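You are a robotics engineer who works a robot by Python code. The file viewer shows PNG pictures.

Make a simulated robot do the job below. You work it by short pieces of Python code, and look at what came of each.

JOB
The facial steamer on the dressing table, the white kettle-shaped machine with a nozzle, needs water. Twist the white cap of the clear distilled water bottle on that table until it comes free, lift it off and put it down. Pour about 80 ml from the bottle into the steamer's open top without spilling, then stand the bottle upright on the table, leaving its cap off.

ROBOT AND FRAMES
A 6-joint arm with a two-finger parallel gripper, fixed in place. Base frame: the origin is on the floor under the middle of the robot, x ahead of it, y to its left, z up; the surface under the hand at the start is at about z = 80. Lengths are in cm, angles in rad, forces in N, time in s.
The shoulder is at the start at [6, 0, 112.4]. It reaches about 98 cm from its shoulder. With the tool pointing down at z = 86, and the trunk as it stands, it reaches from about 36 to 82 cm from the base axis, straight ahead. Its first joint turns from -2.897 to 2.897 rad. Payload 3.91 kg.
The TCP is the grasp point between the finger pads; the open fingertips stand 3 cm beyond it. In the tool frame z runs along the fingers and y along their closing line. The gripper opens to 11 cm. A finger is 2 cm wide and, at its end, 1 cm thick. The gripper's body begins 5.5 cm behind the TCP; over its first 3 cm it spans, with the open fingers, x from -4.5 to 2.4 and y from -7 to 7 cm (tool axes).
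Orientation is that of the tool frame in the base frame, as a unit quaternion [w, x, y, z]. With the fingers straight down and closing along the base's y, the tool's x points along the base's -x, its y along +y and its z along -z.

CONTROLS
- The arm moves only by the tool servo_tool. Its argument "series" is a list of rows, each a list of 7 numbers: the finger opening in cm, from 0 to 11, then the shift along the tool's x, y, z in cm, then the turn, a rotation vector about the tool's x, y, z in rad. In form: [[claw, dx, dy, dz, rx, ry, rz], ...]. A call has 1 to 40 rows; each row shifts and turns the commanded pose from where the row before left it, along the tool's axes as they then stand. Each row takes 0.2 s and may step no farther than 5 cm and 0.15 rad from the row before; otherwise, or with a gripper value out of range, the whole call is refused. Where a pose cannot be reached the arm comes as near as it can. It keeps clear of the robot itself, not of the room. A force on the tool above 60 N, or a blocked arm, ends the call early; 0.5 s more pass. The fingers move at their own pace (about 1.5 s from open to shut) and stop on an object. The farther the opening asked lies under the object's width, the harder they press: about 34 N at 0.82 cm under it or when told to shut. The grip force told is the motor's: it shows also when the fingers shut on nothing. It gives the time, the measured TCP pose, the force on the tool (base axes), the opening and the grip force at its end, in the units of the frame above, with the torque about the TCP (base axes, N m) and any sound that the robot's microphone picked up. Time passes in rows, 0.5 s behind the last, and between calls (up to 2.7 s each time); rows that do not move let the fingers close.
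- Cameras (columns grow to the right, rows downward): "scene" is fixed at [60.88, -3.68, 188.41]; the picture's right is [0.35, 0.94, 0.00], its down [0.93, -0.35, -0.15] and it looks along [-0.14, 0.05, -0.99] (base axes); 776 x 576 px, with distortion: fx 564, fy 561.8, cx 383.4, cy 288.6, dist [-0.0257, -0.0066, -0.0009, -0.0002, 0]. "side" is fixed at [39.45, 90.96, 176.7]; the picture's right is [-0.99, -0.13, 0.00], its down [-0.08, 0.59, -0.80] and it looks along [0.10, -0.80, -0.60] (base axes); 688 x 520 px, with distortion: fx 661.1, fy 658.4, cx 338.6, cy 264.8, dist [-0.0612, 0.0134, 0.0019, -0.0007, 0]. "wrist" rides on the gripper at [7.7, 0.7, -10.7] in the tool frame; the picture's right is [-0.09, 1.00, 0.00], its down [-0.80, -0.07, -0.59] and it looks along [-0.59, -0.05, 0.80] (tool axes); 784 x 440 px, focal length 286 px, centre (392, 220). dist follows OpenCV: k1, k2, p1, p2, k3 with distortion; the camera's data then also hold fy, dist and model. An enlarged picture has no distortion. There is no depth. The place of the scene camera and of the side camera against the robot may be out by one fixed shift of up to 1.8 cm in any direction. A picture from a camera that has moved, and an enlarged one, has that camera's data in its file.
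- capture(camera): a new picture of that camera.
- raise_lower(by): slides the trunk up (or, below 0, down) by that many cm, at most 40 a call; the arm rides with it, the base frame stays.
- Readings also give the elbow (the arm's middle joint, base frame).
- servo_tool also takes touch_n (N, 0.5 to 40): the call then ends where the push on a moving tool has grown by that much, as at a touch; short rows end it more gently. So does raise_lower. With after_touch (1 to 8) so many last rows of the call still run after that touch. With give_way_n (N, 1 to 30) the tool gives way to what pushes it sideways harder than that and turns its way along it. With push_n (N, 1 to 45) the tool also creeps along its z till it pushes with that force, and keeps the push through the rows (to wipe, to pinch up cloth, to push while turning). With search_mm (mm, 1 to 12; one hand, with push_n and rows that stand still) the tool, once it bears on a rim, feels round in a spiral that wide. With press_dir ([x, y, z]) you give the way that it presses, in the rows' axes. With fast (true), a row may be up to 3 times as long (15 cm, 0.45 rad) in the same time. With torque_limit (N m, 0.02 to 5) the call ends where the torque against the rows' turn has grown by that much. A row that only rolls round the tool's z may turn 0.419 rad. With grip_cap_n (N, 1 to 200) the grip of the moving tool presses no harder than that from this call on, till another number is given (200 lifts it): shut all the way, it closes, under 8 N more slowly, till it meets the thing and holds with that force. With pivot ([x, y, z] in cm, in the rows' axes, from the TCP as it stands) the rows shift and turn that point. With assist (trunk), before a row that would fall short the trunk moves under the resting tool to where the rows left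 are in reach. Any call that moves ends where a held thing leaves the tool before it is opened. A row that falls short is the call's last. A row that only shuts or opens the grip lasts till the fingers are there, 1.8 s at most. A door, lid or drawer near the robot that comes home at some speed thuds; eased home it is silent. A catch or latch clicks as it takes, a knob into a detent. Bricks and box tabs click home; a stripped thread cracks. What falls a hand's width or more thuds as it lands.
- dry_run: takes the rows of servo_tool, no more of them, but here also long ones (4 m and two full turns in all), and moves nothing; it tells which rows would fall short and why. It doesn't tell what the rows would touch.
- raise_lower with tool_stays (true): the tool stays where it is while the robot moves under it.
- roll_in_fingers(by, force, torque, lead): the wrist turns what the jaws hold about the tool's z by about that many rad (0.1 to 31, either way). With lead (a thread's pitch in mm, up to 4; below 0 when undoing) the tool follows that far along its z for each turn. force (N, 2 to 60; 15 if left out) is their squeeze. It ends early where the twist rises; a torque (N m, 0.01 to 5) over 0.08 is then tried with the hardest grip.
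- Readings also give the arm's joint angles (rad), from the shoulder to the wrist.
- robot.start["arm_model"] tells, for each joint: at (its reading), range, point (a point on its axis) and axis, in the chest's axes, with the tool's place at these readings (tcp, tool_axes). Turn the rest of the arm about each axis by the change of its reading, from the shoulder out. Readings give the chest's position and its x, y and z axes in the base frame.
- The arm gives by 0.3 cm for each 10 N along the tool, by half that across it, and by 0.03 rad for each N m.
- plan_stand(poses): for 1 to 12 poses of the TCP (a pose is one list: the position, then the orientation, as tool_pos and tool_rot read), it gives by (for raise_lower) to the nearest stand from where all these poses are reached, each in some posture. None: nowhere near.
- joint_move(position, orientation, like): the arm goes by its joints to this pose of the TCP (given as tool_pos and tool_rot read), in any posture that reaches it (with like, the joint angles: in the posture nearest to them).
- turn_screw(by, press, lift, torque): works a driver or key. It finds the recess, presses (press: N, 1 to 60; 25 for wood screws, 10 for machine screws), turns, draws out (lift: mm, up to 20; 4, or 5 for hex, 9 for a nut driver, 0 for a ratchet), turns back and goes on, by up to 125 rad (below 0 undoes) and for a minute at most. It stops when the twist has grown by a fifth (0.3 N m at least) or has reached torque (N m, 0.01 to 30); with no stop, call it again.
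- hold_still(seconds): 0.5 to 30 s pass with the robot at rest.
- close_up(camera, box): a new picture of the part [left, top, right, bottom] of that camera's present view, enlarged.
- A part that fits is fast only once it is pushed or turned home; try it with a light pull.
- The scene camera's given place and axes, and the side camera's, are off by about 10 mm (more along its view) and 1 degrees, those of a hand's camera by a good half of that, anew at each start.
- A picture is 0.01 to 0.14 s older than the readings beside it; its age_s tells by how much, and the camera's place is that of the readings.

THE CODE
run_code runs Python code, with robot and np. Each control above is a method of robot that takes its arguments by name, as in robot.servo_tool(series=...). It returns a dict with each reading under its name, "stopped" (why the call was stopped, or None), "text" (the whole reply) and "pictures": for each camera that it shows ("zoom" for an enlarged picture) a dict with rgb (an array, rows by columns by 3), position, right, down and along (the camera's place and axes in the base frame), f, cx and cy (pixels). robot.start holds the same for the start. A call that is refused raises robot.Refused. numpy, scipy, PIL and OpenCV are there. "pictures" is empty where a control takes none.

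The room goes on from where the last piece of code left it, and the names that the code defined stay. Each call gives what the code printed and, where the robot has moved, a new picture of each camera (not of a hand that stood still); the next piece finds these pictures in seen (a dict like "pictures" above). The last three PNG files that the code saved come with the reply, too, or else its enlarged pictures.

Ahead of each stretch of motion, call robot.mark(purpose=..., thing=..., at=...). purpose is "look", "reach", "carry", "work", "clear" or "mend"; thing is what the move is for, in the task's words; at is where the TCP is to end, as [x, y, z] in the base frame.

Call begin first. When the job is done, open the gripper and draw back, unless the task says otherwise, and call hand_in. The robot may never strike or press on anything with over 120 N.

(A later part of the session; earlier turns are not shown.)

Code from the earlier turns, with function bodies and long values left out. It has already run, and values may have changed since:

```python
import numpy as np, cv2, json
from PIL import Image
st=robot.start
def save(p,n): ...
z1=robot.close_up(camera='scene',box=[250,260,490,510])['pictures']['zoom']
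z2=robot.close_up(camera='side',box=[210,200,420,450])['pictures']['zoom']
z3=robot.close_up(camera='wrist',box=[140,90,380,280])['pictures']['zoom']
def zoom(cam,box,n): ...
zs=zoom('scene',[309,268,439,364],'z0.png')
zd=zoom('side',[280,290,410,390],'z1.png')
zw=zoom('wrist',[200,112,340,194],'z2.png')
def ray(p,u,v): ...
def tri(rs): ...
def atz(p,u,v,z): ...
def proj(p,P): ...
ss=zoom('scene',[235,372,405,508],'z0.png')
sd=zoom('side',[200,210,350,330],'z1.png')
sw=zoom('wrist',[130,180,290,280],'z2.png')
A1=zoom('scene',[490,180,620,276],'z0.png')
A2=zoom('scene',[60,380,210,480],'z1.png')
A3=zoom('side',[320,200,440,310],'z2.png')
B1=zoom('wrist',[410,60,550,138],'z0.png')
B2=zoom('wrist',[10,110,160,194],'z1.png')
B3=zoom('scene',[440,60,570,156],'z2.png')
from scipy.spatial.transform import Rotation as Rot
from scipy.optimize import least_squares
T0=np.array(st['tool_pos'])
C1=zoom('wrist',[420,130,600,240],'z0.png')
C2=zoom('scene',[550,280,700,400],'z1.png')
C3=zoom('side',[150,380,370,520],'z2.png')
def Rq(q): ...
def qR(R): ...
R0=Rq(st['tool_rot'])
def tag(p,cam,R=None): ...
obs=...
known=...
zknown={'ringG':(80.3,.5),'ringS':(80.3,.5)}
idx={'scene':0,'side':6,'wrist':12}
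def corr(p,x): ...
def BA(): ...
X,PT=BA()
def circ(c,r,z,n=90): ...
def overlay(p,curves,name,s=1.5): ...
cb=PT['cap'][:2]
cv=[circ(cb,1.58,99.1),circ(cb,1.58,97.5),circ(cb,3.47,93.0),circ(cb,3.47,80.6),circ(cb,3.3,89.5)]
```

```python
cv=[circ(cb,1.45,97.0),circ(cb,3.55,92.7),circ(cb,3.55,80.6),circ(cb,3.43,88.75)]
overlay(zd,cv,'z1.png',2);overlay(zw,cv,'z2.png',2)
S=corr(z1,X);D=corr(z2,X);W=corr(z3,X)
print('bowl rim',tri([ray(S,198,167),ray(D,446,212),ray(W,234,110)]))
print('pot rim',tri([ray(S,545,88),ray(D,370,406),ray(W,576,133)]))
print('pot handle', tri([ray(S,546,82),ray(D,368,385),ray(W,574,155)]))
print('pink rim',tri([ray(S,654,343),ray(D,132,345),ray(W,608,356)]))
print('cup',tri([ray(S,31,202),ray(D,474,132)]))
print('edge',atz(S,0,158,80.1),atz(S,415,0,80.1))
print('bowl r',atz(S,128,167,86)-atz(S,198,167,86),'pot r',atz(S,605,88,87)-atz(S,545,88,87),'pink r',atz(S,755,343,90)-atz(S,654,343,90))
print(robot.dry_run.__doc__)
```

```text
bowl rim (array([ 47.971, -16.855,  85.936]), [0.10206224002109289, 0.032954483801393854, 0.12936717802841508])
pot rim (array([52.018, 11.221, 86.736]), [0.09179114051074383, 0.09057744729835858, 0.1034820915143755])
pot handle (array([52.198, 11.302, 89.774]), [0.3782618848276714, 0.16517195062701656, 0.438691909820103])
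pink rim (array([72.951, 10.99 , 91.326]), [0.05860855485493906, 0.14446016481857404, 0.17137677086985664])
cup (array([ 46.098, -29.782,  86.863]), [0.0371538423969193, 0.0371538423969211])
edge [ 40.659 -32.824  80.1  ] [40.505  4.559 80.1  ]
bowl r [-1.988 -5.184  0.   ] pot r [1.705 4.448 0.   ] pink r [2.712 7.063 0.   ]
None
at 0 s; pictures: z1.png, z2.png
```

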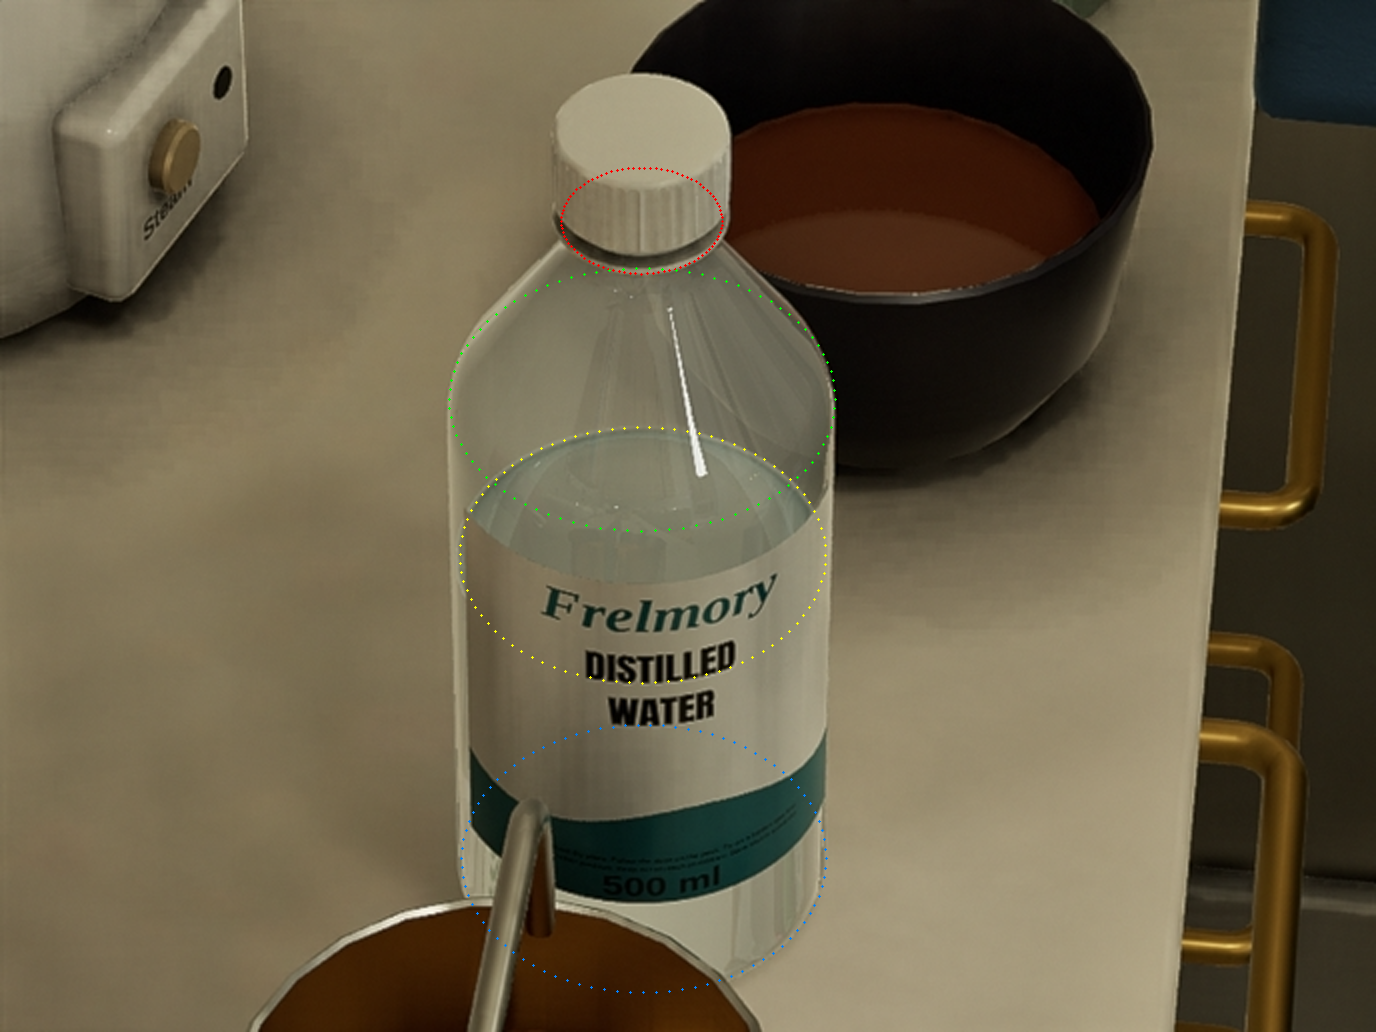

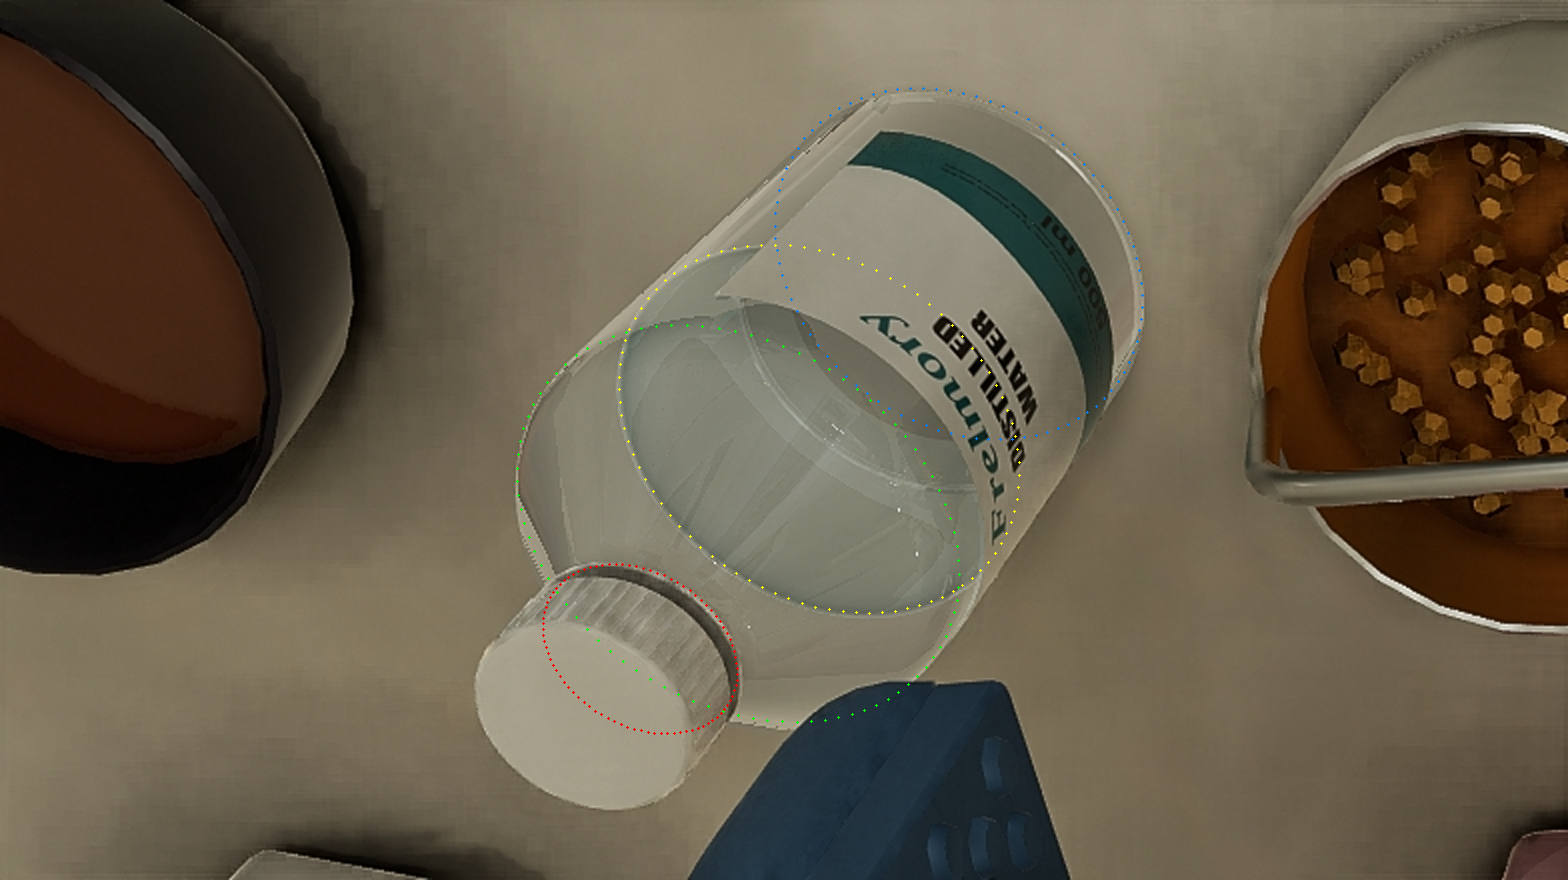

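```python
AM=st['arm_model'];at=np.array(AM['at']);pts=np.array(AM['point']);axs=np.array(AM['axis']);rng=np.array(AM['range'])
chest=np.array(st['chest position'])
def FK(q,ch=None):
    ch=chest if ch is None else ch
    R=np.eye(3);t=np.zeros(3);J=[]
    for i in range(7):
        J.append(R@pts[i]+t+ch)
        if i==2: continue
        Ri=Rot.from_rotvec(axs[i]/np.linalg.norm(axs[i])*(q[i]-at[i])).as_matrix()
        ti=pts[i]-Ri@pts[i];t=R@ti+t;R=R@Ri
    return R@np.array(AM['tcp'])+t+ch,R@np.array(AM['tool_axes']).T,J
act=[0,1,3,4,5,6]
def IK(P,R,q0,ch=None):
    def f(x):
        q=np.zeros(7);q[act]=x;p,r,_=FK(q,ch)
        return np.r_[p-P,30*Rot.from_matrix(r@R.T).as_rotvec(),0.02*(x-np.array(q0)[act])]
    s=least_squares(f,np.array(q0)[act]);q=np.zeros(7);q[act]=s.x
    return q
def Rz(a): return Rot.from_rotvec([0,0,a]).as_matrix()
def Ry(a): return Rot.from_rotvec([0,a,0]).as_matrix()
def Rside(yaw,al): return Rz(yaw)@Ry(-(np.pi/2-al))@R0
sc0=corr(st['pictures']['scene'],X);sd0=corr(st['pictures']['side'],X)
print('cam in side',proj(sd0,[31.19,23.78,139.99]))
print('chest corner',tri([ray(sc0,410,82),ray(sd0,532,418)]))
for z in (96.4,): print([atz(sc0,u,v,z) for u,v in[(410,82),(255,150),(330,120)]])
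print('shelf',[ (lambda o,d:o+d*(x-o[0])/d[0])(*ray(sd0,u,v)) for x,u,v in[(95,88,163),(83,168,168),(83,243,63)]])
print('wall',atz(sc0,600,520,80.1),atz(sd0,150,285,80.1))
G=tag(zoom('side',[340,50,560,310],'z0.png'),'side')
g=corr(G,X)
def aty(p,u,v,y):
    o,d=ray(p,u,v);return o+d*(y-o[1])/d[1]
a3=corr(A3,X)
for n,u,v,y in[('palm',410,180,T0[1]+5.2),('palm',597,192,T0[1]+5.2),('box',335,70,T0[1]+3),('box',335,70,T0[1]+2)]: print(n,aty(a3,u,v,y)-T0)
print(Rside(0,0))
```

```text
cam in side [[486.618 182.289]]
chest corner (array([17.071, 19.472, 96.623]), [1.2738864383285204, 1.2738864383285131])
[array([15.569, 19.412, 96.4  ]), array([ 17.757, -10.003,  96.4  ]), array([17.231,  3.896, 96.4  ])]
shelf [array([ 95.   ,  -3.127, 124.087]), array([ 83.   ,  -8.421, 120.932]), array([ 83.   , -62.863, 120.521])]
wall [100.84   24.678  80.1  ] [ 99.522 -23.885  80.1  ]
palm [2.26  5.2   5.137]
palm [-2.289  5.2    5.169]
box [4.333 3.    6.766]
box [4.393 2.    6.123]
[[-0.  0.  1.]
 [ 0.  1.  0.]
 [-1.  0. -0.]]
at 0 s; pictures: z0.png
```

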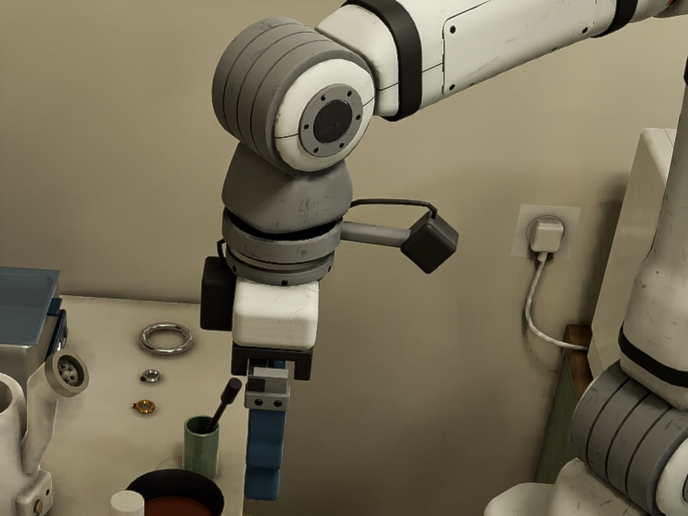

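```python
from scipy.spatial.transform import Slerp
last=st
def pose(): return np.array(last['tool_pos'],float),Rq(last['tool_rot'])
def rows_from(path,start=None):
    P,R=pose() if start is None else start
    rows=[]
    for p,r,o in path:
        rows.append([float(o)]+list(map(float,R.T@(p-P)))+list(map(float,Rot.from_matrix(R.T@r).as_rotvec())));P,R=p,r
    return rows
def ease(n,a=0.3):
    t=(np.arange(n)+.5)/n;v=np.minimum(1,np.minimum(t,1-t)/a);v=np.sin(v*np.pi/2);return np.cumsum(v)/v.sum()
def bez(C,s):
    C=[np.array(c,float) for c in C]
    while len(C)>1: C=[(1-s)*a+s*b for a,b in zip(C[:-1],C[1:])]
    return C[0]
def go(rows,**k):
    global last
    last=robot.servo_tool(series=rows,**k);print(last['text']);return last
P,R=pose();goal=np.array([51.15,-0.88,104.0])
path=[(bez([P,P*.4+goal*.6+[0,0,7],goal+[0,0,9],goal],s),Rz(-2.8*s)@R0,11-5.5*s) for s in ease(26,.25)]
rows=rows_from(path);print(np.abs(np.array(rows)).max(0))
print(robot.dry_run(series=rows)['text'])
print(IK(goal,path[-1][1],[0,0,0,1.8,0,1,2.8]))
```

```text
[10.969  1.662  1.415  1.225  0.     0.     0.131]
every row is in reach
[0.018 0.343 0.    2.043 0.    0.756 2.782]
at 0 s; pictures: scene, wrist, side
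```

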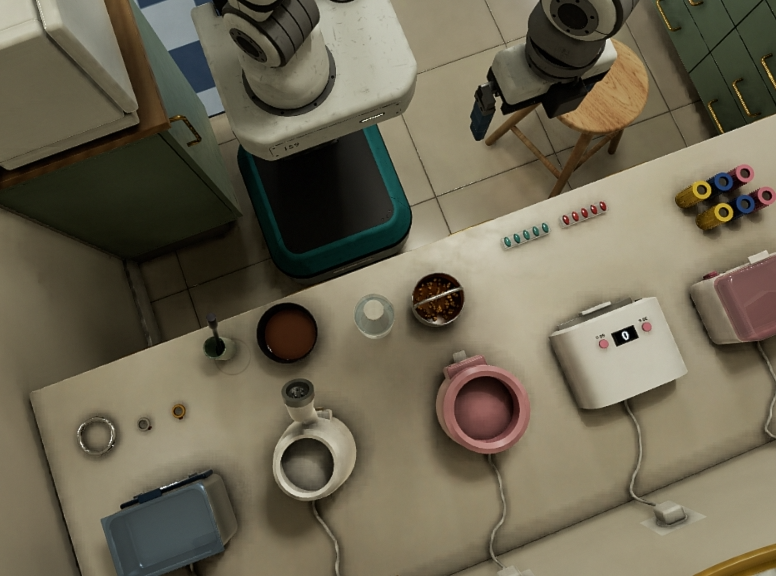

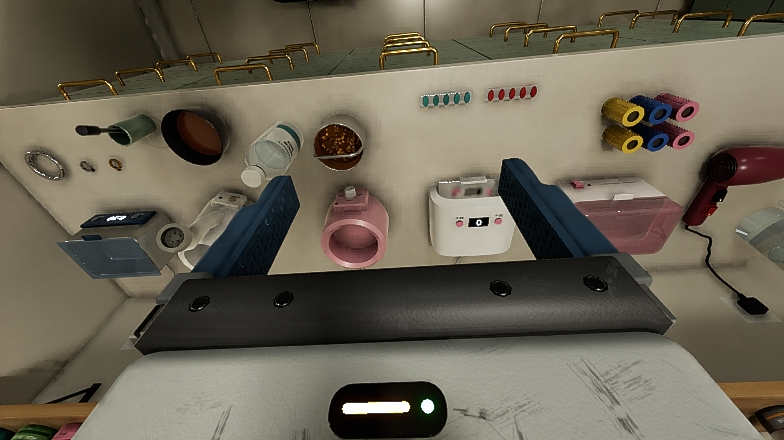

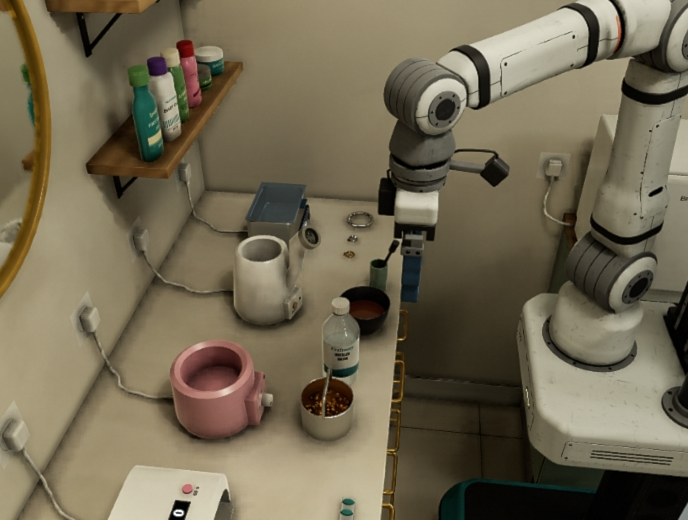

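```python
for r in rows: r[0]=5.5
robot.mark(purpose='reach',thing='white cap of the distilled water bottle',at=[51.15,-0.88,100.7])
go(rows)
Rw1=Rq(last['tool_rot']);T1=np.array(last['tool_pos'])
W1=tag(zoom('wrist',[272,100,512,235],'z0.png'),'wrist',Rw1)
D1=tag(zoom('side',[280,250,410,350],'z1.png'),'side')
overlay(W1,[circ(cb,1.58,99.1),circ(cb,1.58,97.55)],'z2.png')
```

```text
clock: 5.5
tool_pos: [51.17, -0.87, 103.91]
tool_rot: [-0.002, 0.985, 0.17, -0.001]
wrist_force: [-0.1, 0.2, -0.2]
torque: [0.04, 0.01, 0.0]
opening: 5.51
gripper_force: 0.0
joint angles: [0.021, 0.346, 0.0, 2.04, 0.005, 0.759, 2.775]
elbow: [23.13, -0.27, 148.55]
joints allow a turn about the tool's z of: [0.175, -5.76]
trunk travel left (down, up): [-54.9, 6.1]
chest position: [0.06, -0.06, 112.41]
chest axes: [[1.0, 0.0, -0.0002], [0.0, 1.0, -0.0001], [0.0002, 0.0001, 1.0]]
at 6 s; pictures: scene, wrist, side, z0.png, z1.png, z2.png
```

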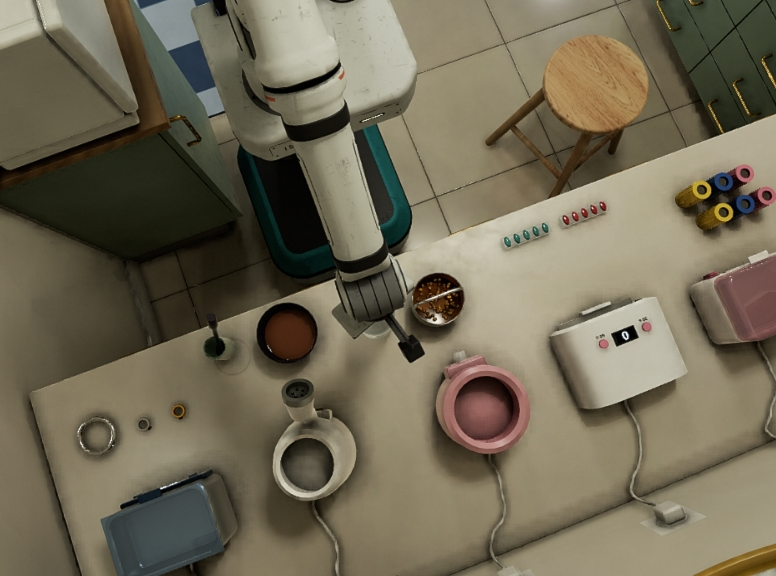

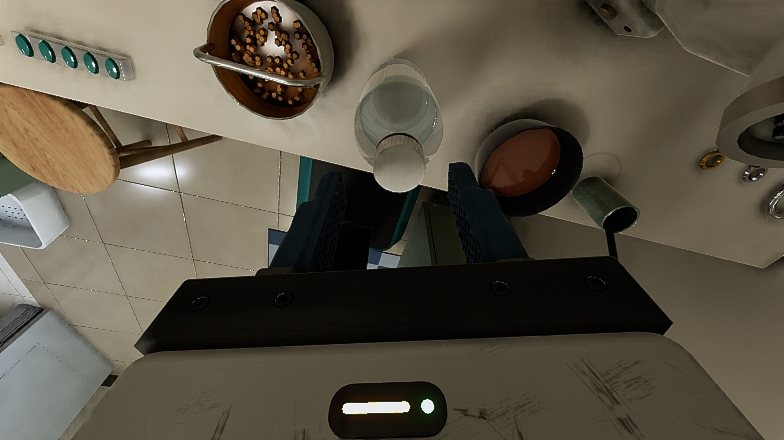

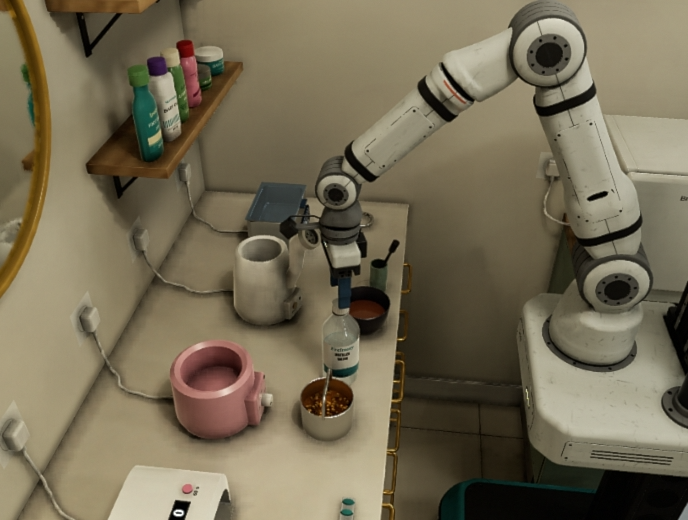

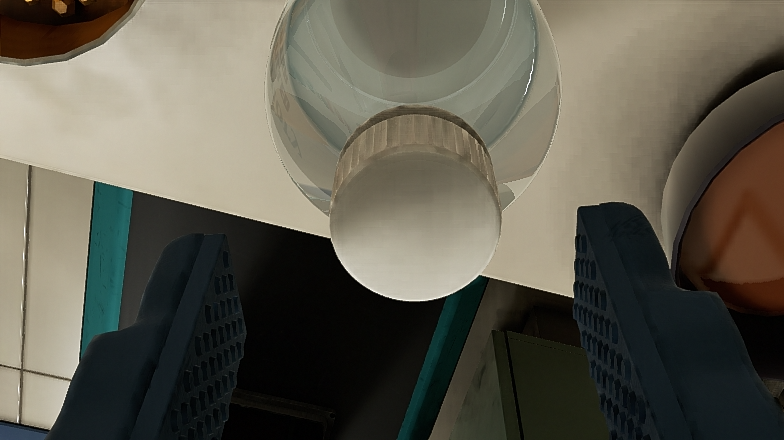

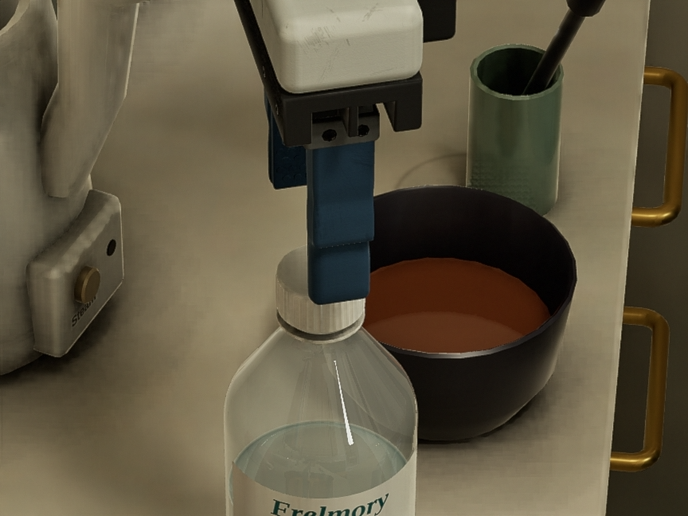

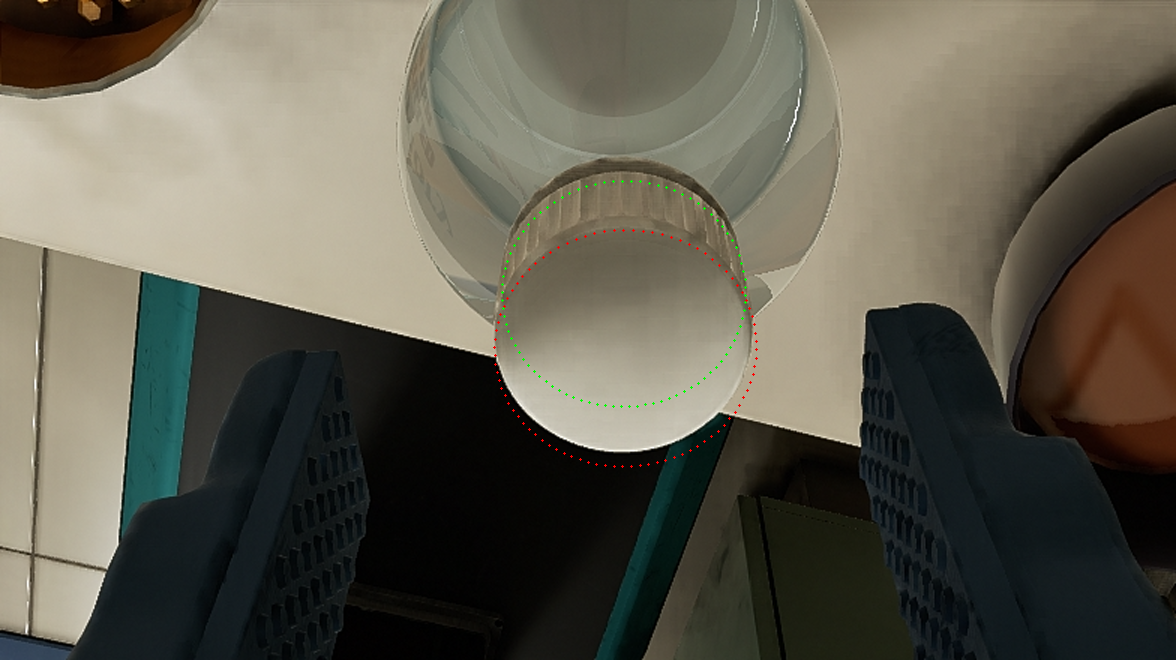

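```python
W2=tag(zoom('wrist',[0,10,160,100],'z0.png'),'wrist',Rw1)
W3=tag(zoom('wrist',[644,120,784,199],'z1.png'),'wrist',Rw1)
W4=tag(zoom('wrist',[272,50,532,196],'z2.png'),'wrist',Rw1)
```

```text
at 6 s; pictures: z0.png, z1.png, z2.png
```

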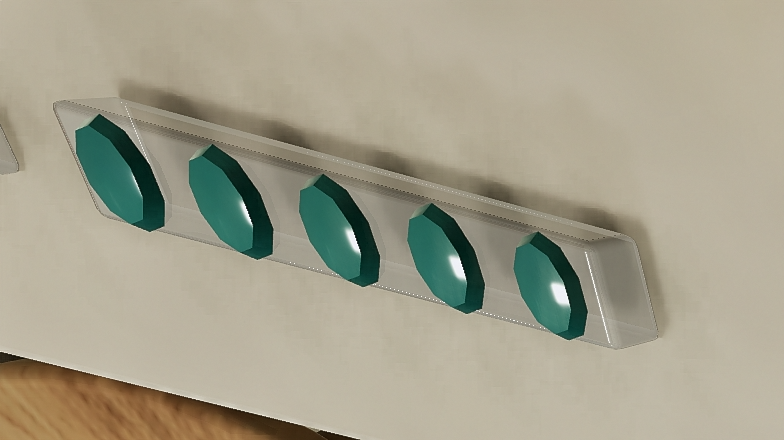

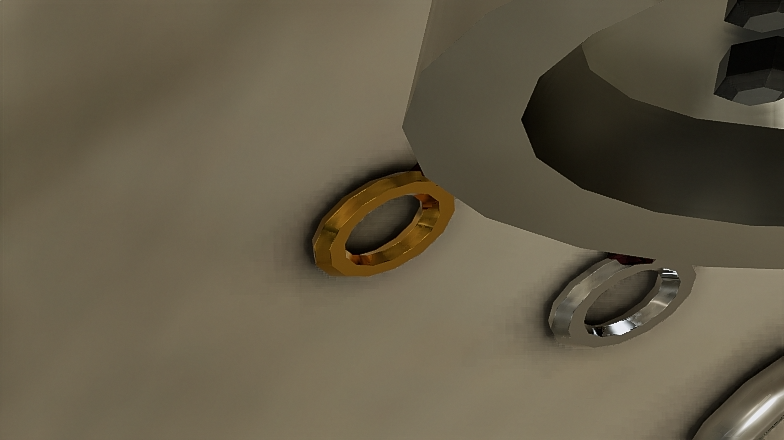

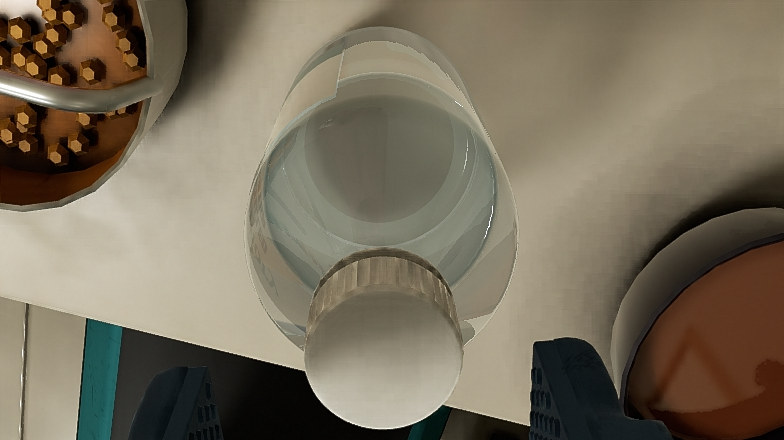

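```python
c0=proj(corr(W1,X),[cb[0],cb[1],99.1])[0];print(c0)
obs['cap'].append((W1,c0[0]-2,c0[1]-7.5))
obs['g1'].append((W2,549,287));obs['g3'].append((W2,338,231))
obs['ringG'].append((W3,391,228));obs['ringS'].append((W3,631,303))
known+= [(W1,T1+Rw1@[1,-2.755,3],225,234,.06),(W1,T1+Rw1@[-1,-2.755,3],246,334,.06),(W1,T1+Rw1@[1,2.755,3],578,207,.06),(W1,T1+Rw1@[-1,2.755,3],573,309,.06),(D1,T1+Rw1@[0,-3.755,3],340,301,.12)]
X,PT=BA();cb=PT['cap'][:2];zc=PT['cap'][2]
cv=[circ(cb,1.58,zc-.05),circ(cb,1.58,zc-1.55),circ(cb,3.55,zc-6.4),circ(cb,3.5,80.5),circ(cb,3.42,zc-10.38),circ(cb,1.45,zc-2.1)]
overlay(W4,cv,'z0.png',2);overlay(zd,cv,'z1.png',2)
```

```text
[416.716 236.311]
cost 74.78578113536499 69
[[-0.338  0.155 -0.288  0.006 -0.003 -0.015]
 [ 0.177  0.398  1.264  0.006 -0.004 -0.006]
 [-0.308 -0.068  0.037  0.005  0.005  0.002]]
cap [51.162 -0.961 99.052] [0.041 0.033 0.085]
rim [ 70.123 -19.702  96.315] [0.141 0.175 0.289]
noz [ 58.715 -15.776 103.311] [0.113 0.134 0.142]
btn [ 62.898 -16.132  84.266] [0.238 0.333 0.433]
led [ 62.443 -18.755  84.233] [0.246 0.366 0.453]
g1 [46.302 28.683 81.148] [0.07  0.058 0.098]
g3 [46.342 32.71  81.122] [0.079 0.063 0.095]
r5 [46.442 49.446 80.741] [0.165 0.213 0.475]
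ringG [ 53.643 -41.175  80.909] [0.139 0.16  0.154]
ringS [ 53.562 -47.963  80.991] [0.157 0.175 0.152]
ringB [ 52.562 -56.907  81.052] [0.192 0.272 0.238]
b60 [70.513 34.812 89.463] [0.136 0.103 0.182]
b30 [70.594 43.291 89.361] [0.195 0.144 0.271]
zero [70.59  39.052 89.424] [0.143 0.107 0.181]
brush [ 42.224 -26.124  95.94 ] [0.113 0.167 0.168]
at 6 s; pictures: z0.png, z1.png
```

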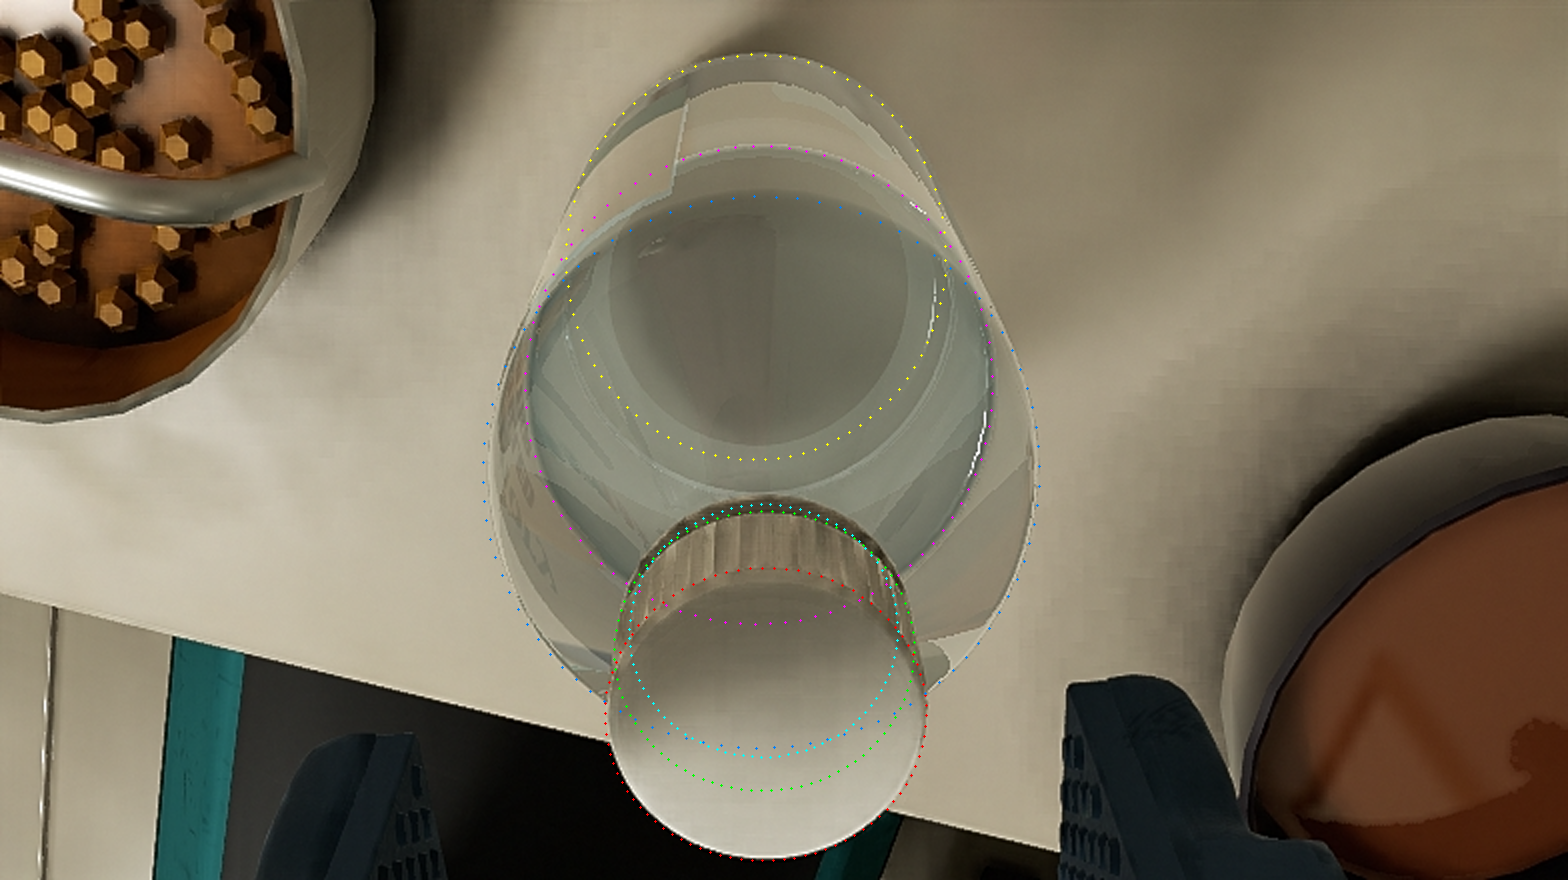

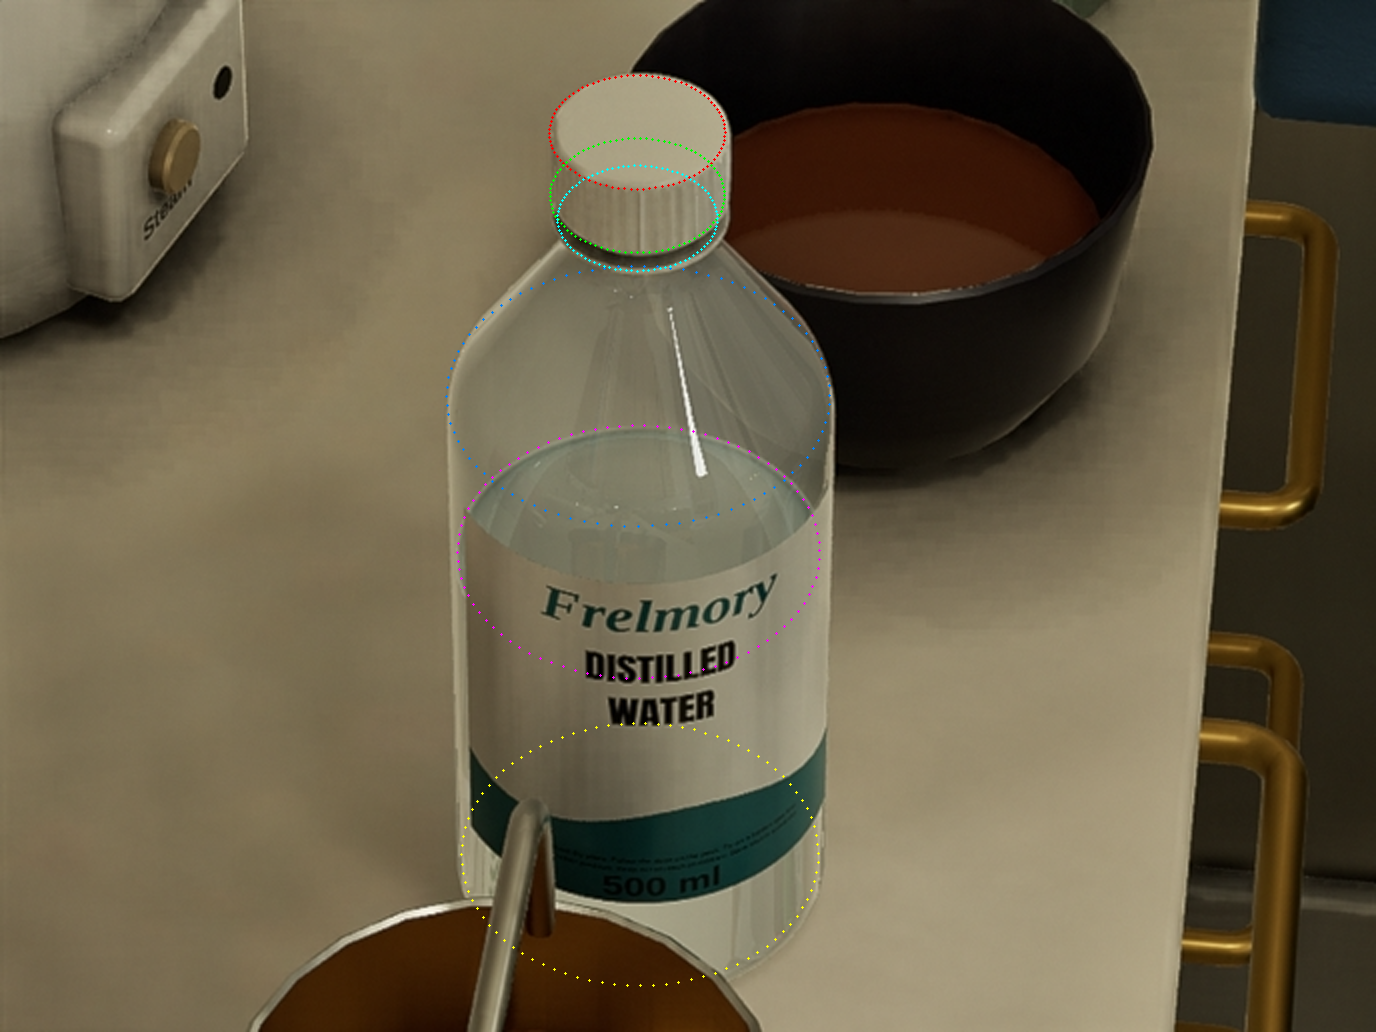

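```python
NP=23
def corr(p,x):
    i=idx[p['cam']];dp=x[i:i+3];dr=x[i+3:i+6]
    if p['cam']=='wrist': dp=p['Rt']@dp;dr=p['Rt']@dr
    M=Rot.from_rotvec(dr).as_matrix();q=dict(p)
    q['position']=p['position']+dp
    for k in('right','down','along'):q[k]=M@p[k]
    s=1+x[18+i//6];q['f']=p['f']*s
    if 'fy' in p:q['fy']=p['fy']*s
    if p['cam']=='wrist': q['fy']=q['f'];q['dist']=np.array([x[21],0,0,0,0])
    return q
def BA():
    names=list(obs)
    x0=np.r_[np.zeros(NP),np.concatenate([tri([ray(*o) for o in obs[n]])[0] for n in names])]
    def res(x):
        r=[x[0:3]/1.0,x[3:6]/.012,x[6:9]/1.0,x[9:12]/.012,x[12:15]/.4,x[15:18]/.007,x[18:21]/.008,x[21:23]/.003]
        for j,n in enumerate(names):
            P=x[NP+3*j:NP+3+3*j]
            for p,u,v in obs[n]: r.append((proj(corr(p,x),P)[0]-[u,v])/p['f']/(0.002 if p['cam']=='wrist' else .0008))
            if n in zknown: r.append([(P[2]-zknown[n][0])/zknown[n][1]])
        for p,P,u,v,s in known:
            d=np.linalg.norm(P-p['position']);r.append((proj(corr(p,x),P)[0]-[u,v])/p['f']*d/s)
        return np.concatenate(r)
    s=least_squares(res,x0)
    C=np.linalg.inv(s.jac.T@s.jac);sg=np.sqrt(np.diag(C))
    print('cost',2*s.cost,len(s.fun)-len(x0));print(s.x[:18].reshape(3,6),s.x[18:NP])
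    for j,n in enumerate(names): print(n,s.x[NP+3*j:NP+3+3*j],sg[NP+3*j:NP+3+3*j])
    return s.x[:NP],{n:s.x[NP+3*j:NP+3+3*j] for j,n in enumerate(names)}
X,PT=BA();cb=PT['cap'][:2];zc=PT['cap'][2]
```

```text
cost 69.83490277478421 69
[[ 0.012  0.26   0.332  0.004 -0.001 -0.013]
 [ 0.165  0.363  1.044  0.004 -0.003 -0.005]
 [-0.361 -0.091  0.135  0.005  0.004 -0.   ]] [ 0.    -0.005 -0.005 -0.003  0.   ]
cap [51.171 -0.965 99.087] [0.052 0.042 0.105]
rim [ 70.348 -19.896  96.244] [0.141 0.159 0.214]
noz [ 58.847 -15.976 103.26 ] [0.112 0.131 0.145]
btn [ 63.026 -16.25   84.215] [0.196 0.37  0.406]
led [ 62.563 -18.887  84.165] [0.202 0.395 0.419]
g1 [46.268 28.742 81.172] [0.086 0.083 0.13 ]
g3 [46.296 32.779 81.167] [0.097 0.092 0.133]
r5 [46.353 49.606 80.72 ] [0.161 0.229 0.432]
ringG [ 53.788 -41.636  80.7  ] [0.154 0.247 0.185]
ringS [ 53.749 -48.564  80.757] [0.174 0.277 0.186]
ringB [ 52.698 -57.484  80.929] [0.204 0.349 0.27 ]
b60 [70.581 34.926 89.465] [0.131 0.134 0.169]
b30 [70.665 43.47  89.275] [0.171 0.19  0.295]
zero [70.64  39.17  89.386] [0.14  0.143 0.17 ]
brush [ 42.244 -26.457  95.801] [0.121 0.168 0.164]
at 6 s; pictures: none, as the robot has not moved
```

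```python
P,R=pose();goal=np.array([51.17,-0.96,100.75]);Rg=Rz(-2.8)@R0
sl=Slerp([0,1],Rot.from_matrix([R,Rg]))
path=[(P+(goal-P)*s,sl(min(s,1)).as_matrix(),4.6) for s in ease(6)]
rows=rows_from(path)+[[0,0,0,0,0,0,0]]*3
go(rows)
W5=tag(zoom('wrist',[272,80,532,250],'z0.png'),'wrist',pose()[1])
D2=tag(zoom('side',[280,285,410,385],'z1.png'),'side')
```

```text
clock: 8.5
tool_pos: [51.08, -1.12, 100.75]
tool_rot: [0.0, 0.986, 0.169, 0.001]
wrist_force: [-0.3, 0.1, 0.2]
mean force: [-0.26, -0.35, -0.31]
torque: [0.06, 0.02, -0.01]
opening: 3.04
gripper_force: 33.7
joint angles: [0.023, 0.4, 0.0, 2.068, 0.002, 0.672, 2.777]
elbow: [25.13, -0.29, 147.79]
joints allow a turn about the tool's z of: [0.175, -5.76]
trunk travel left (down, up): [-54.9, 6.1]
chest position: [0.07, -0.07, 112.41]
chest axes: [[1.0, 0.0, -0.0003], [0.0, 1.0, 0.0], [0.0003, 0.0, 1.0]]
at 9 s; pictures: scene, wrist, side, z0.png, z1.png
```

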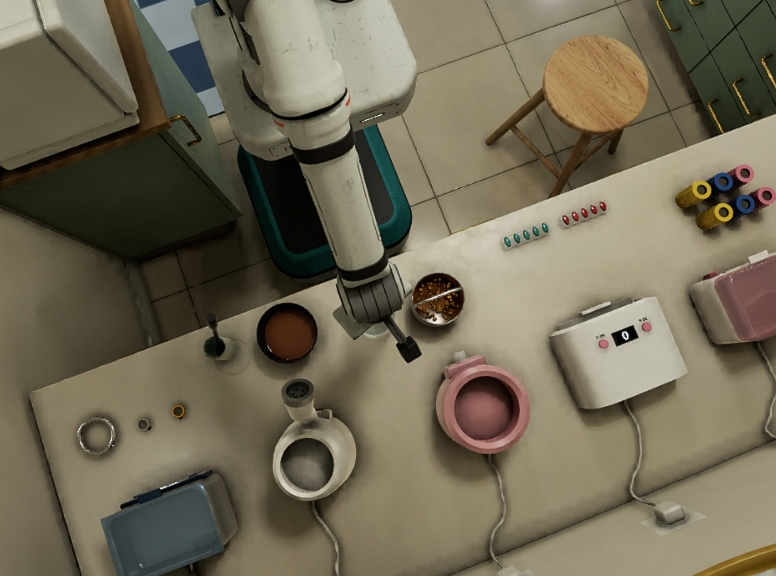

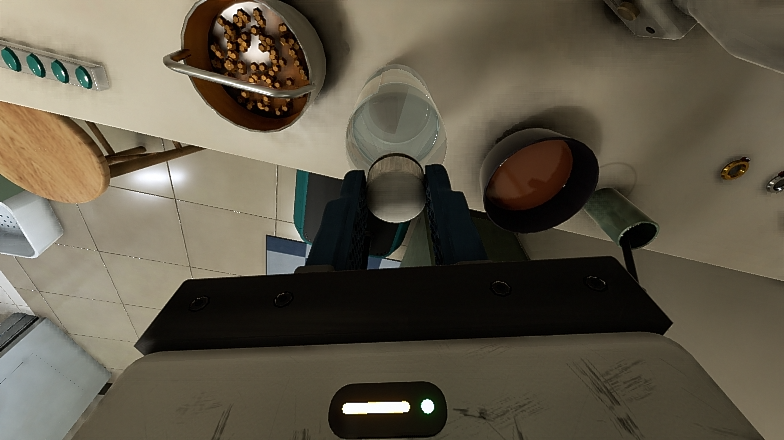

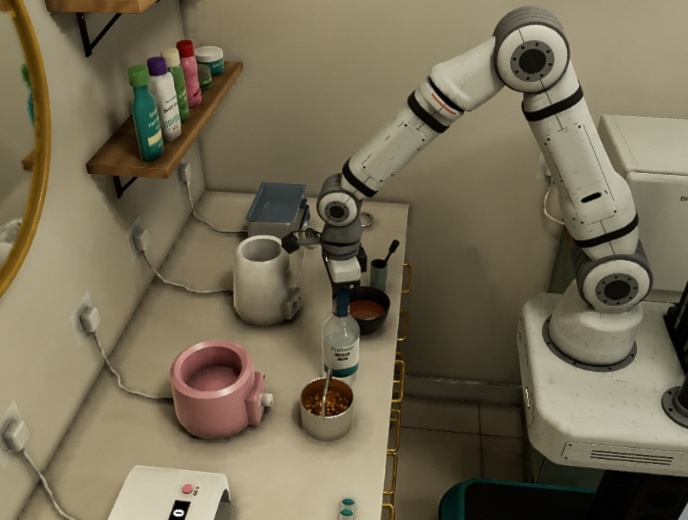

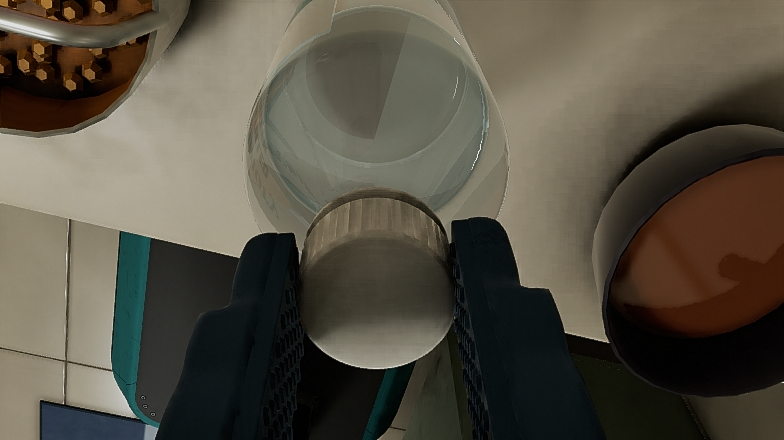

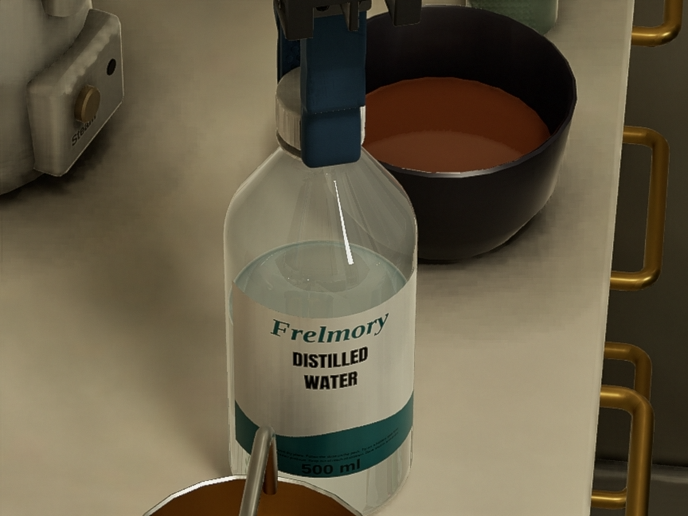

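```python
P,R=pose();c=P+R@[0,0,1.7]
overlay(W5,[circ(c,1.58,zc-.05),circ(c,1.58,zc-1.55),circ(c,3.42,zc-10.38),np.array([P+R@[a,b,3] for a in(-1,1) for b in(-1.52,1.52)])],'z0.png',2)
```

```text
at 9 s; pictures: z0.png
```

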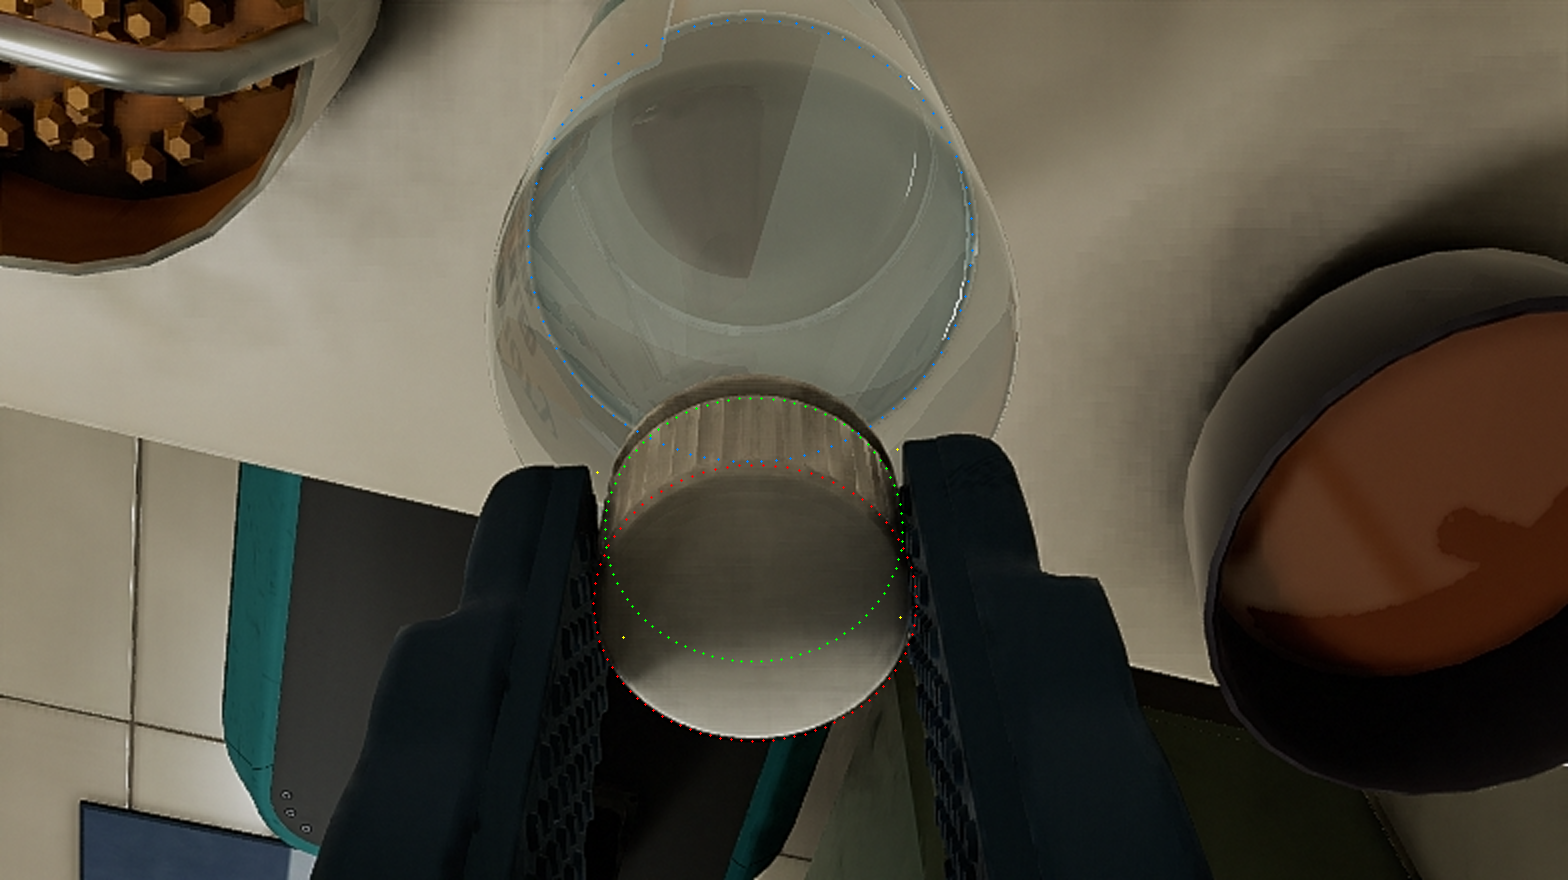

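```python
robot.mark(purpose='work',thing='white cap of the distilled water bottle',at=[51.15,-1.0,100.75])
rows=[[0,0,0,0,0,0,0]]*5+[[0,0,0,0,0,0,-a] for a in(.04,.07,.1,.12,.12,.12,.12,.11)]
go(rows,push_n=22)
W5=tag(zoom('wrist',[272,60,532,250],'z0.png'),'wrist',pose()[1])
D2=tag(zoom('side',[280,285,410,385],'z1.png'),'side')
```

```text
clock: 11.6
tool_pos: [51.2, -0.96, 100.75]
tool_rot: [0.002, 0.843, 0.537, 0.004]
wrist_force: [-0.4, 1.8, 21.1]
torque: [0.19, 0.12, -0.25]
opening: 3.04
gripper_force: 33.4
joint angles: [0.021, 0.401, 0.0, 2.066, 0.0, 0.667, 1.984]
elbow: [25.22, -0.57, 148.02]
joints allow a turn about the tool's z of: [1.047, -4.887]
trunk travel left (down, up): [-54.9, 6.1]
chest position: [-0.18, -0.01, 112.36]
chest axes: [[1.0, 0.0, 0.0012], [0.0, 1.0, -0.0002], [-0.0012, 0.0002, 1.0]]
at 12 s; pictures: scene, wrist, side, z0.png, z1.png
```

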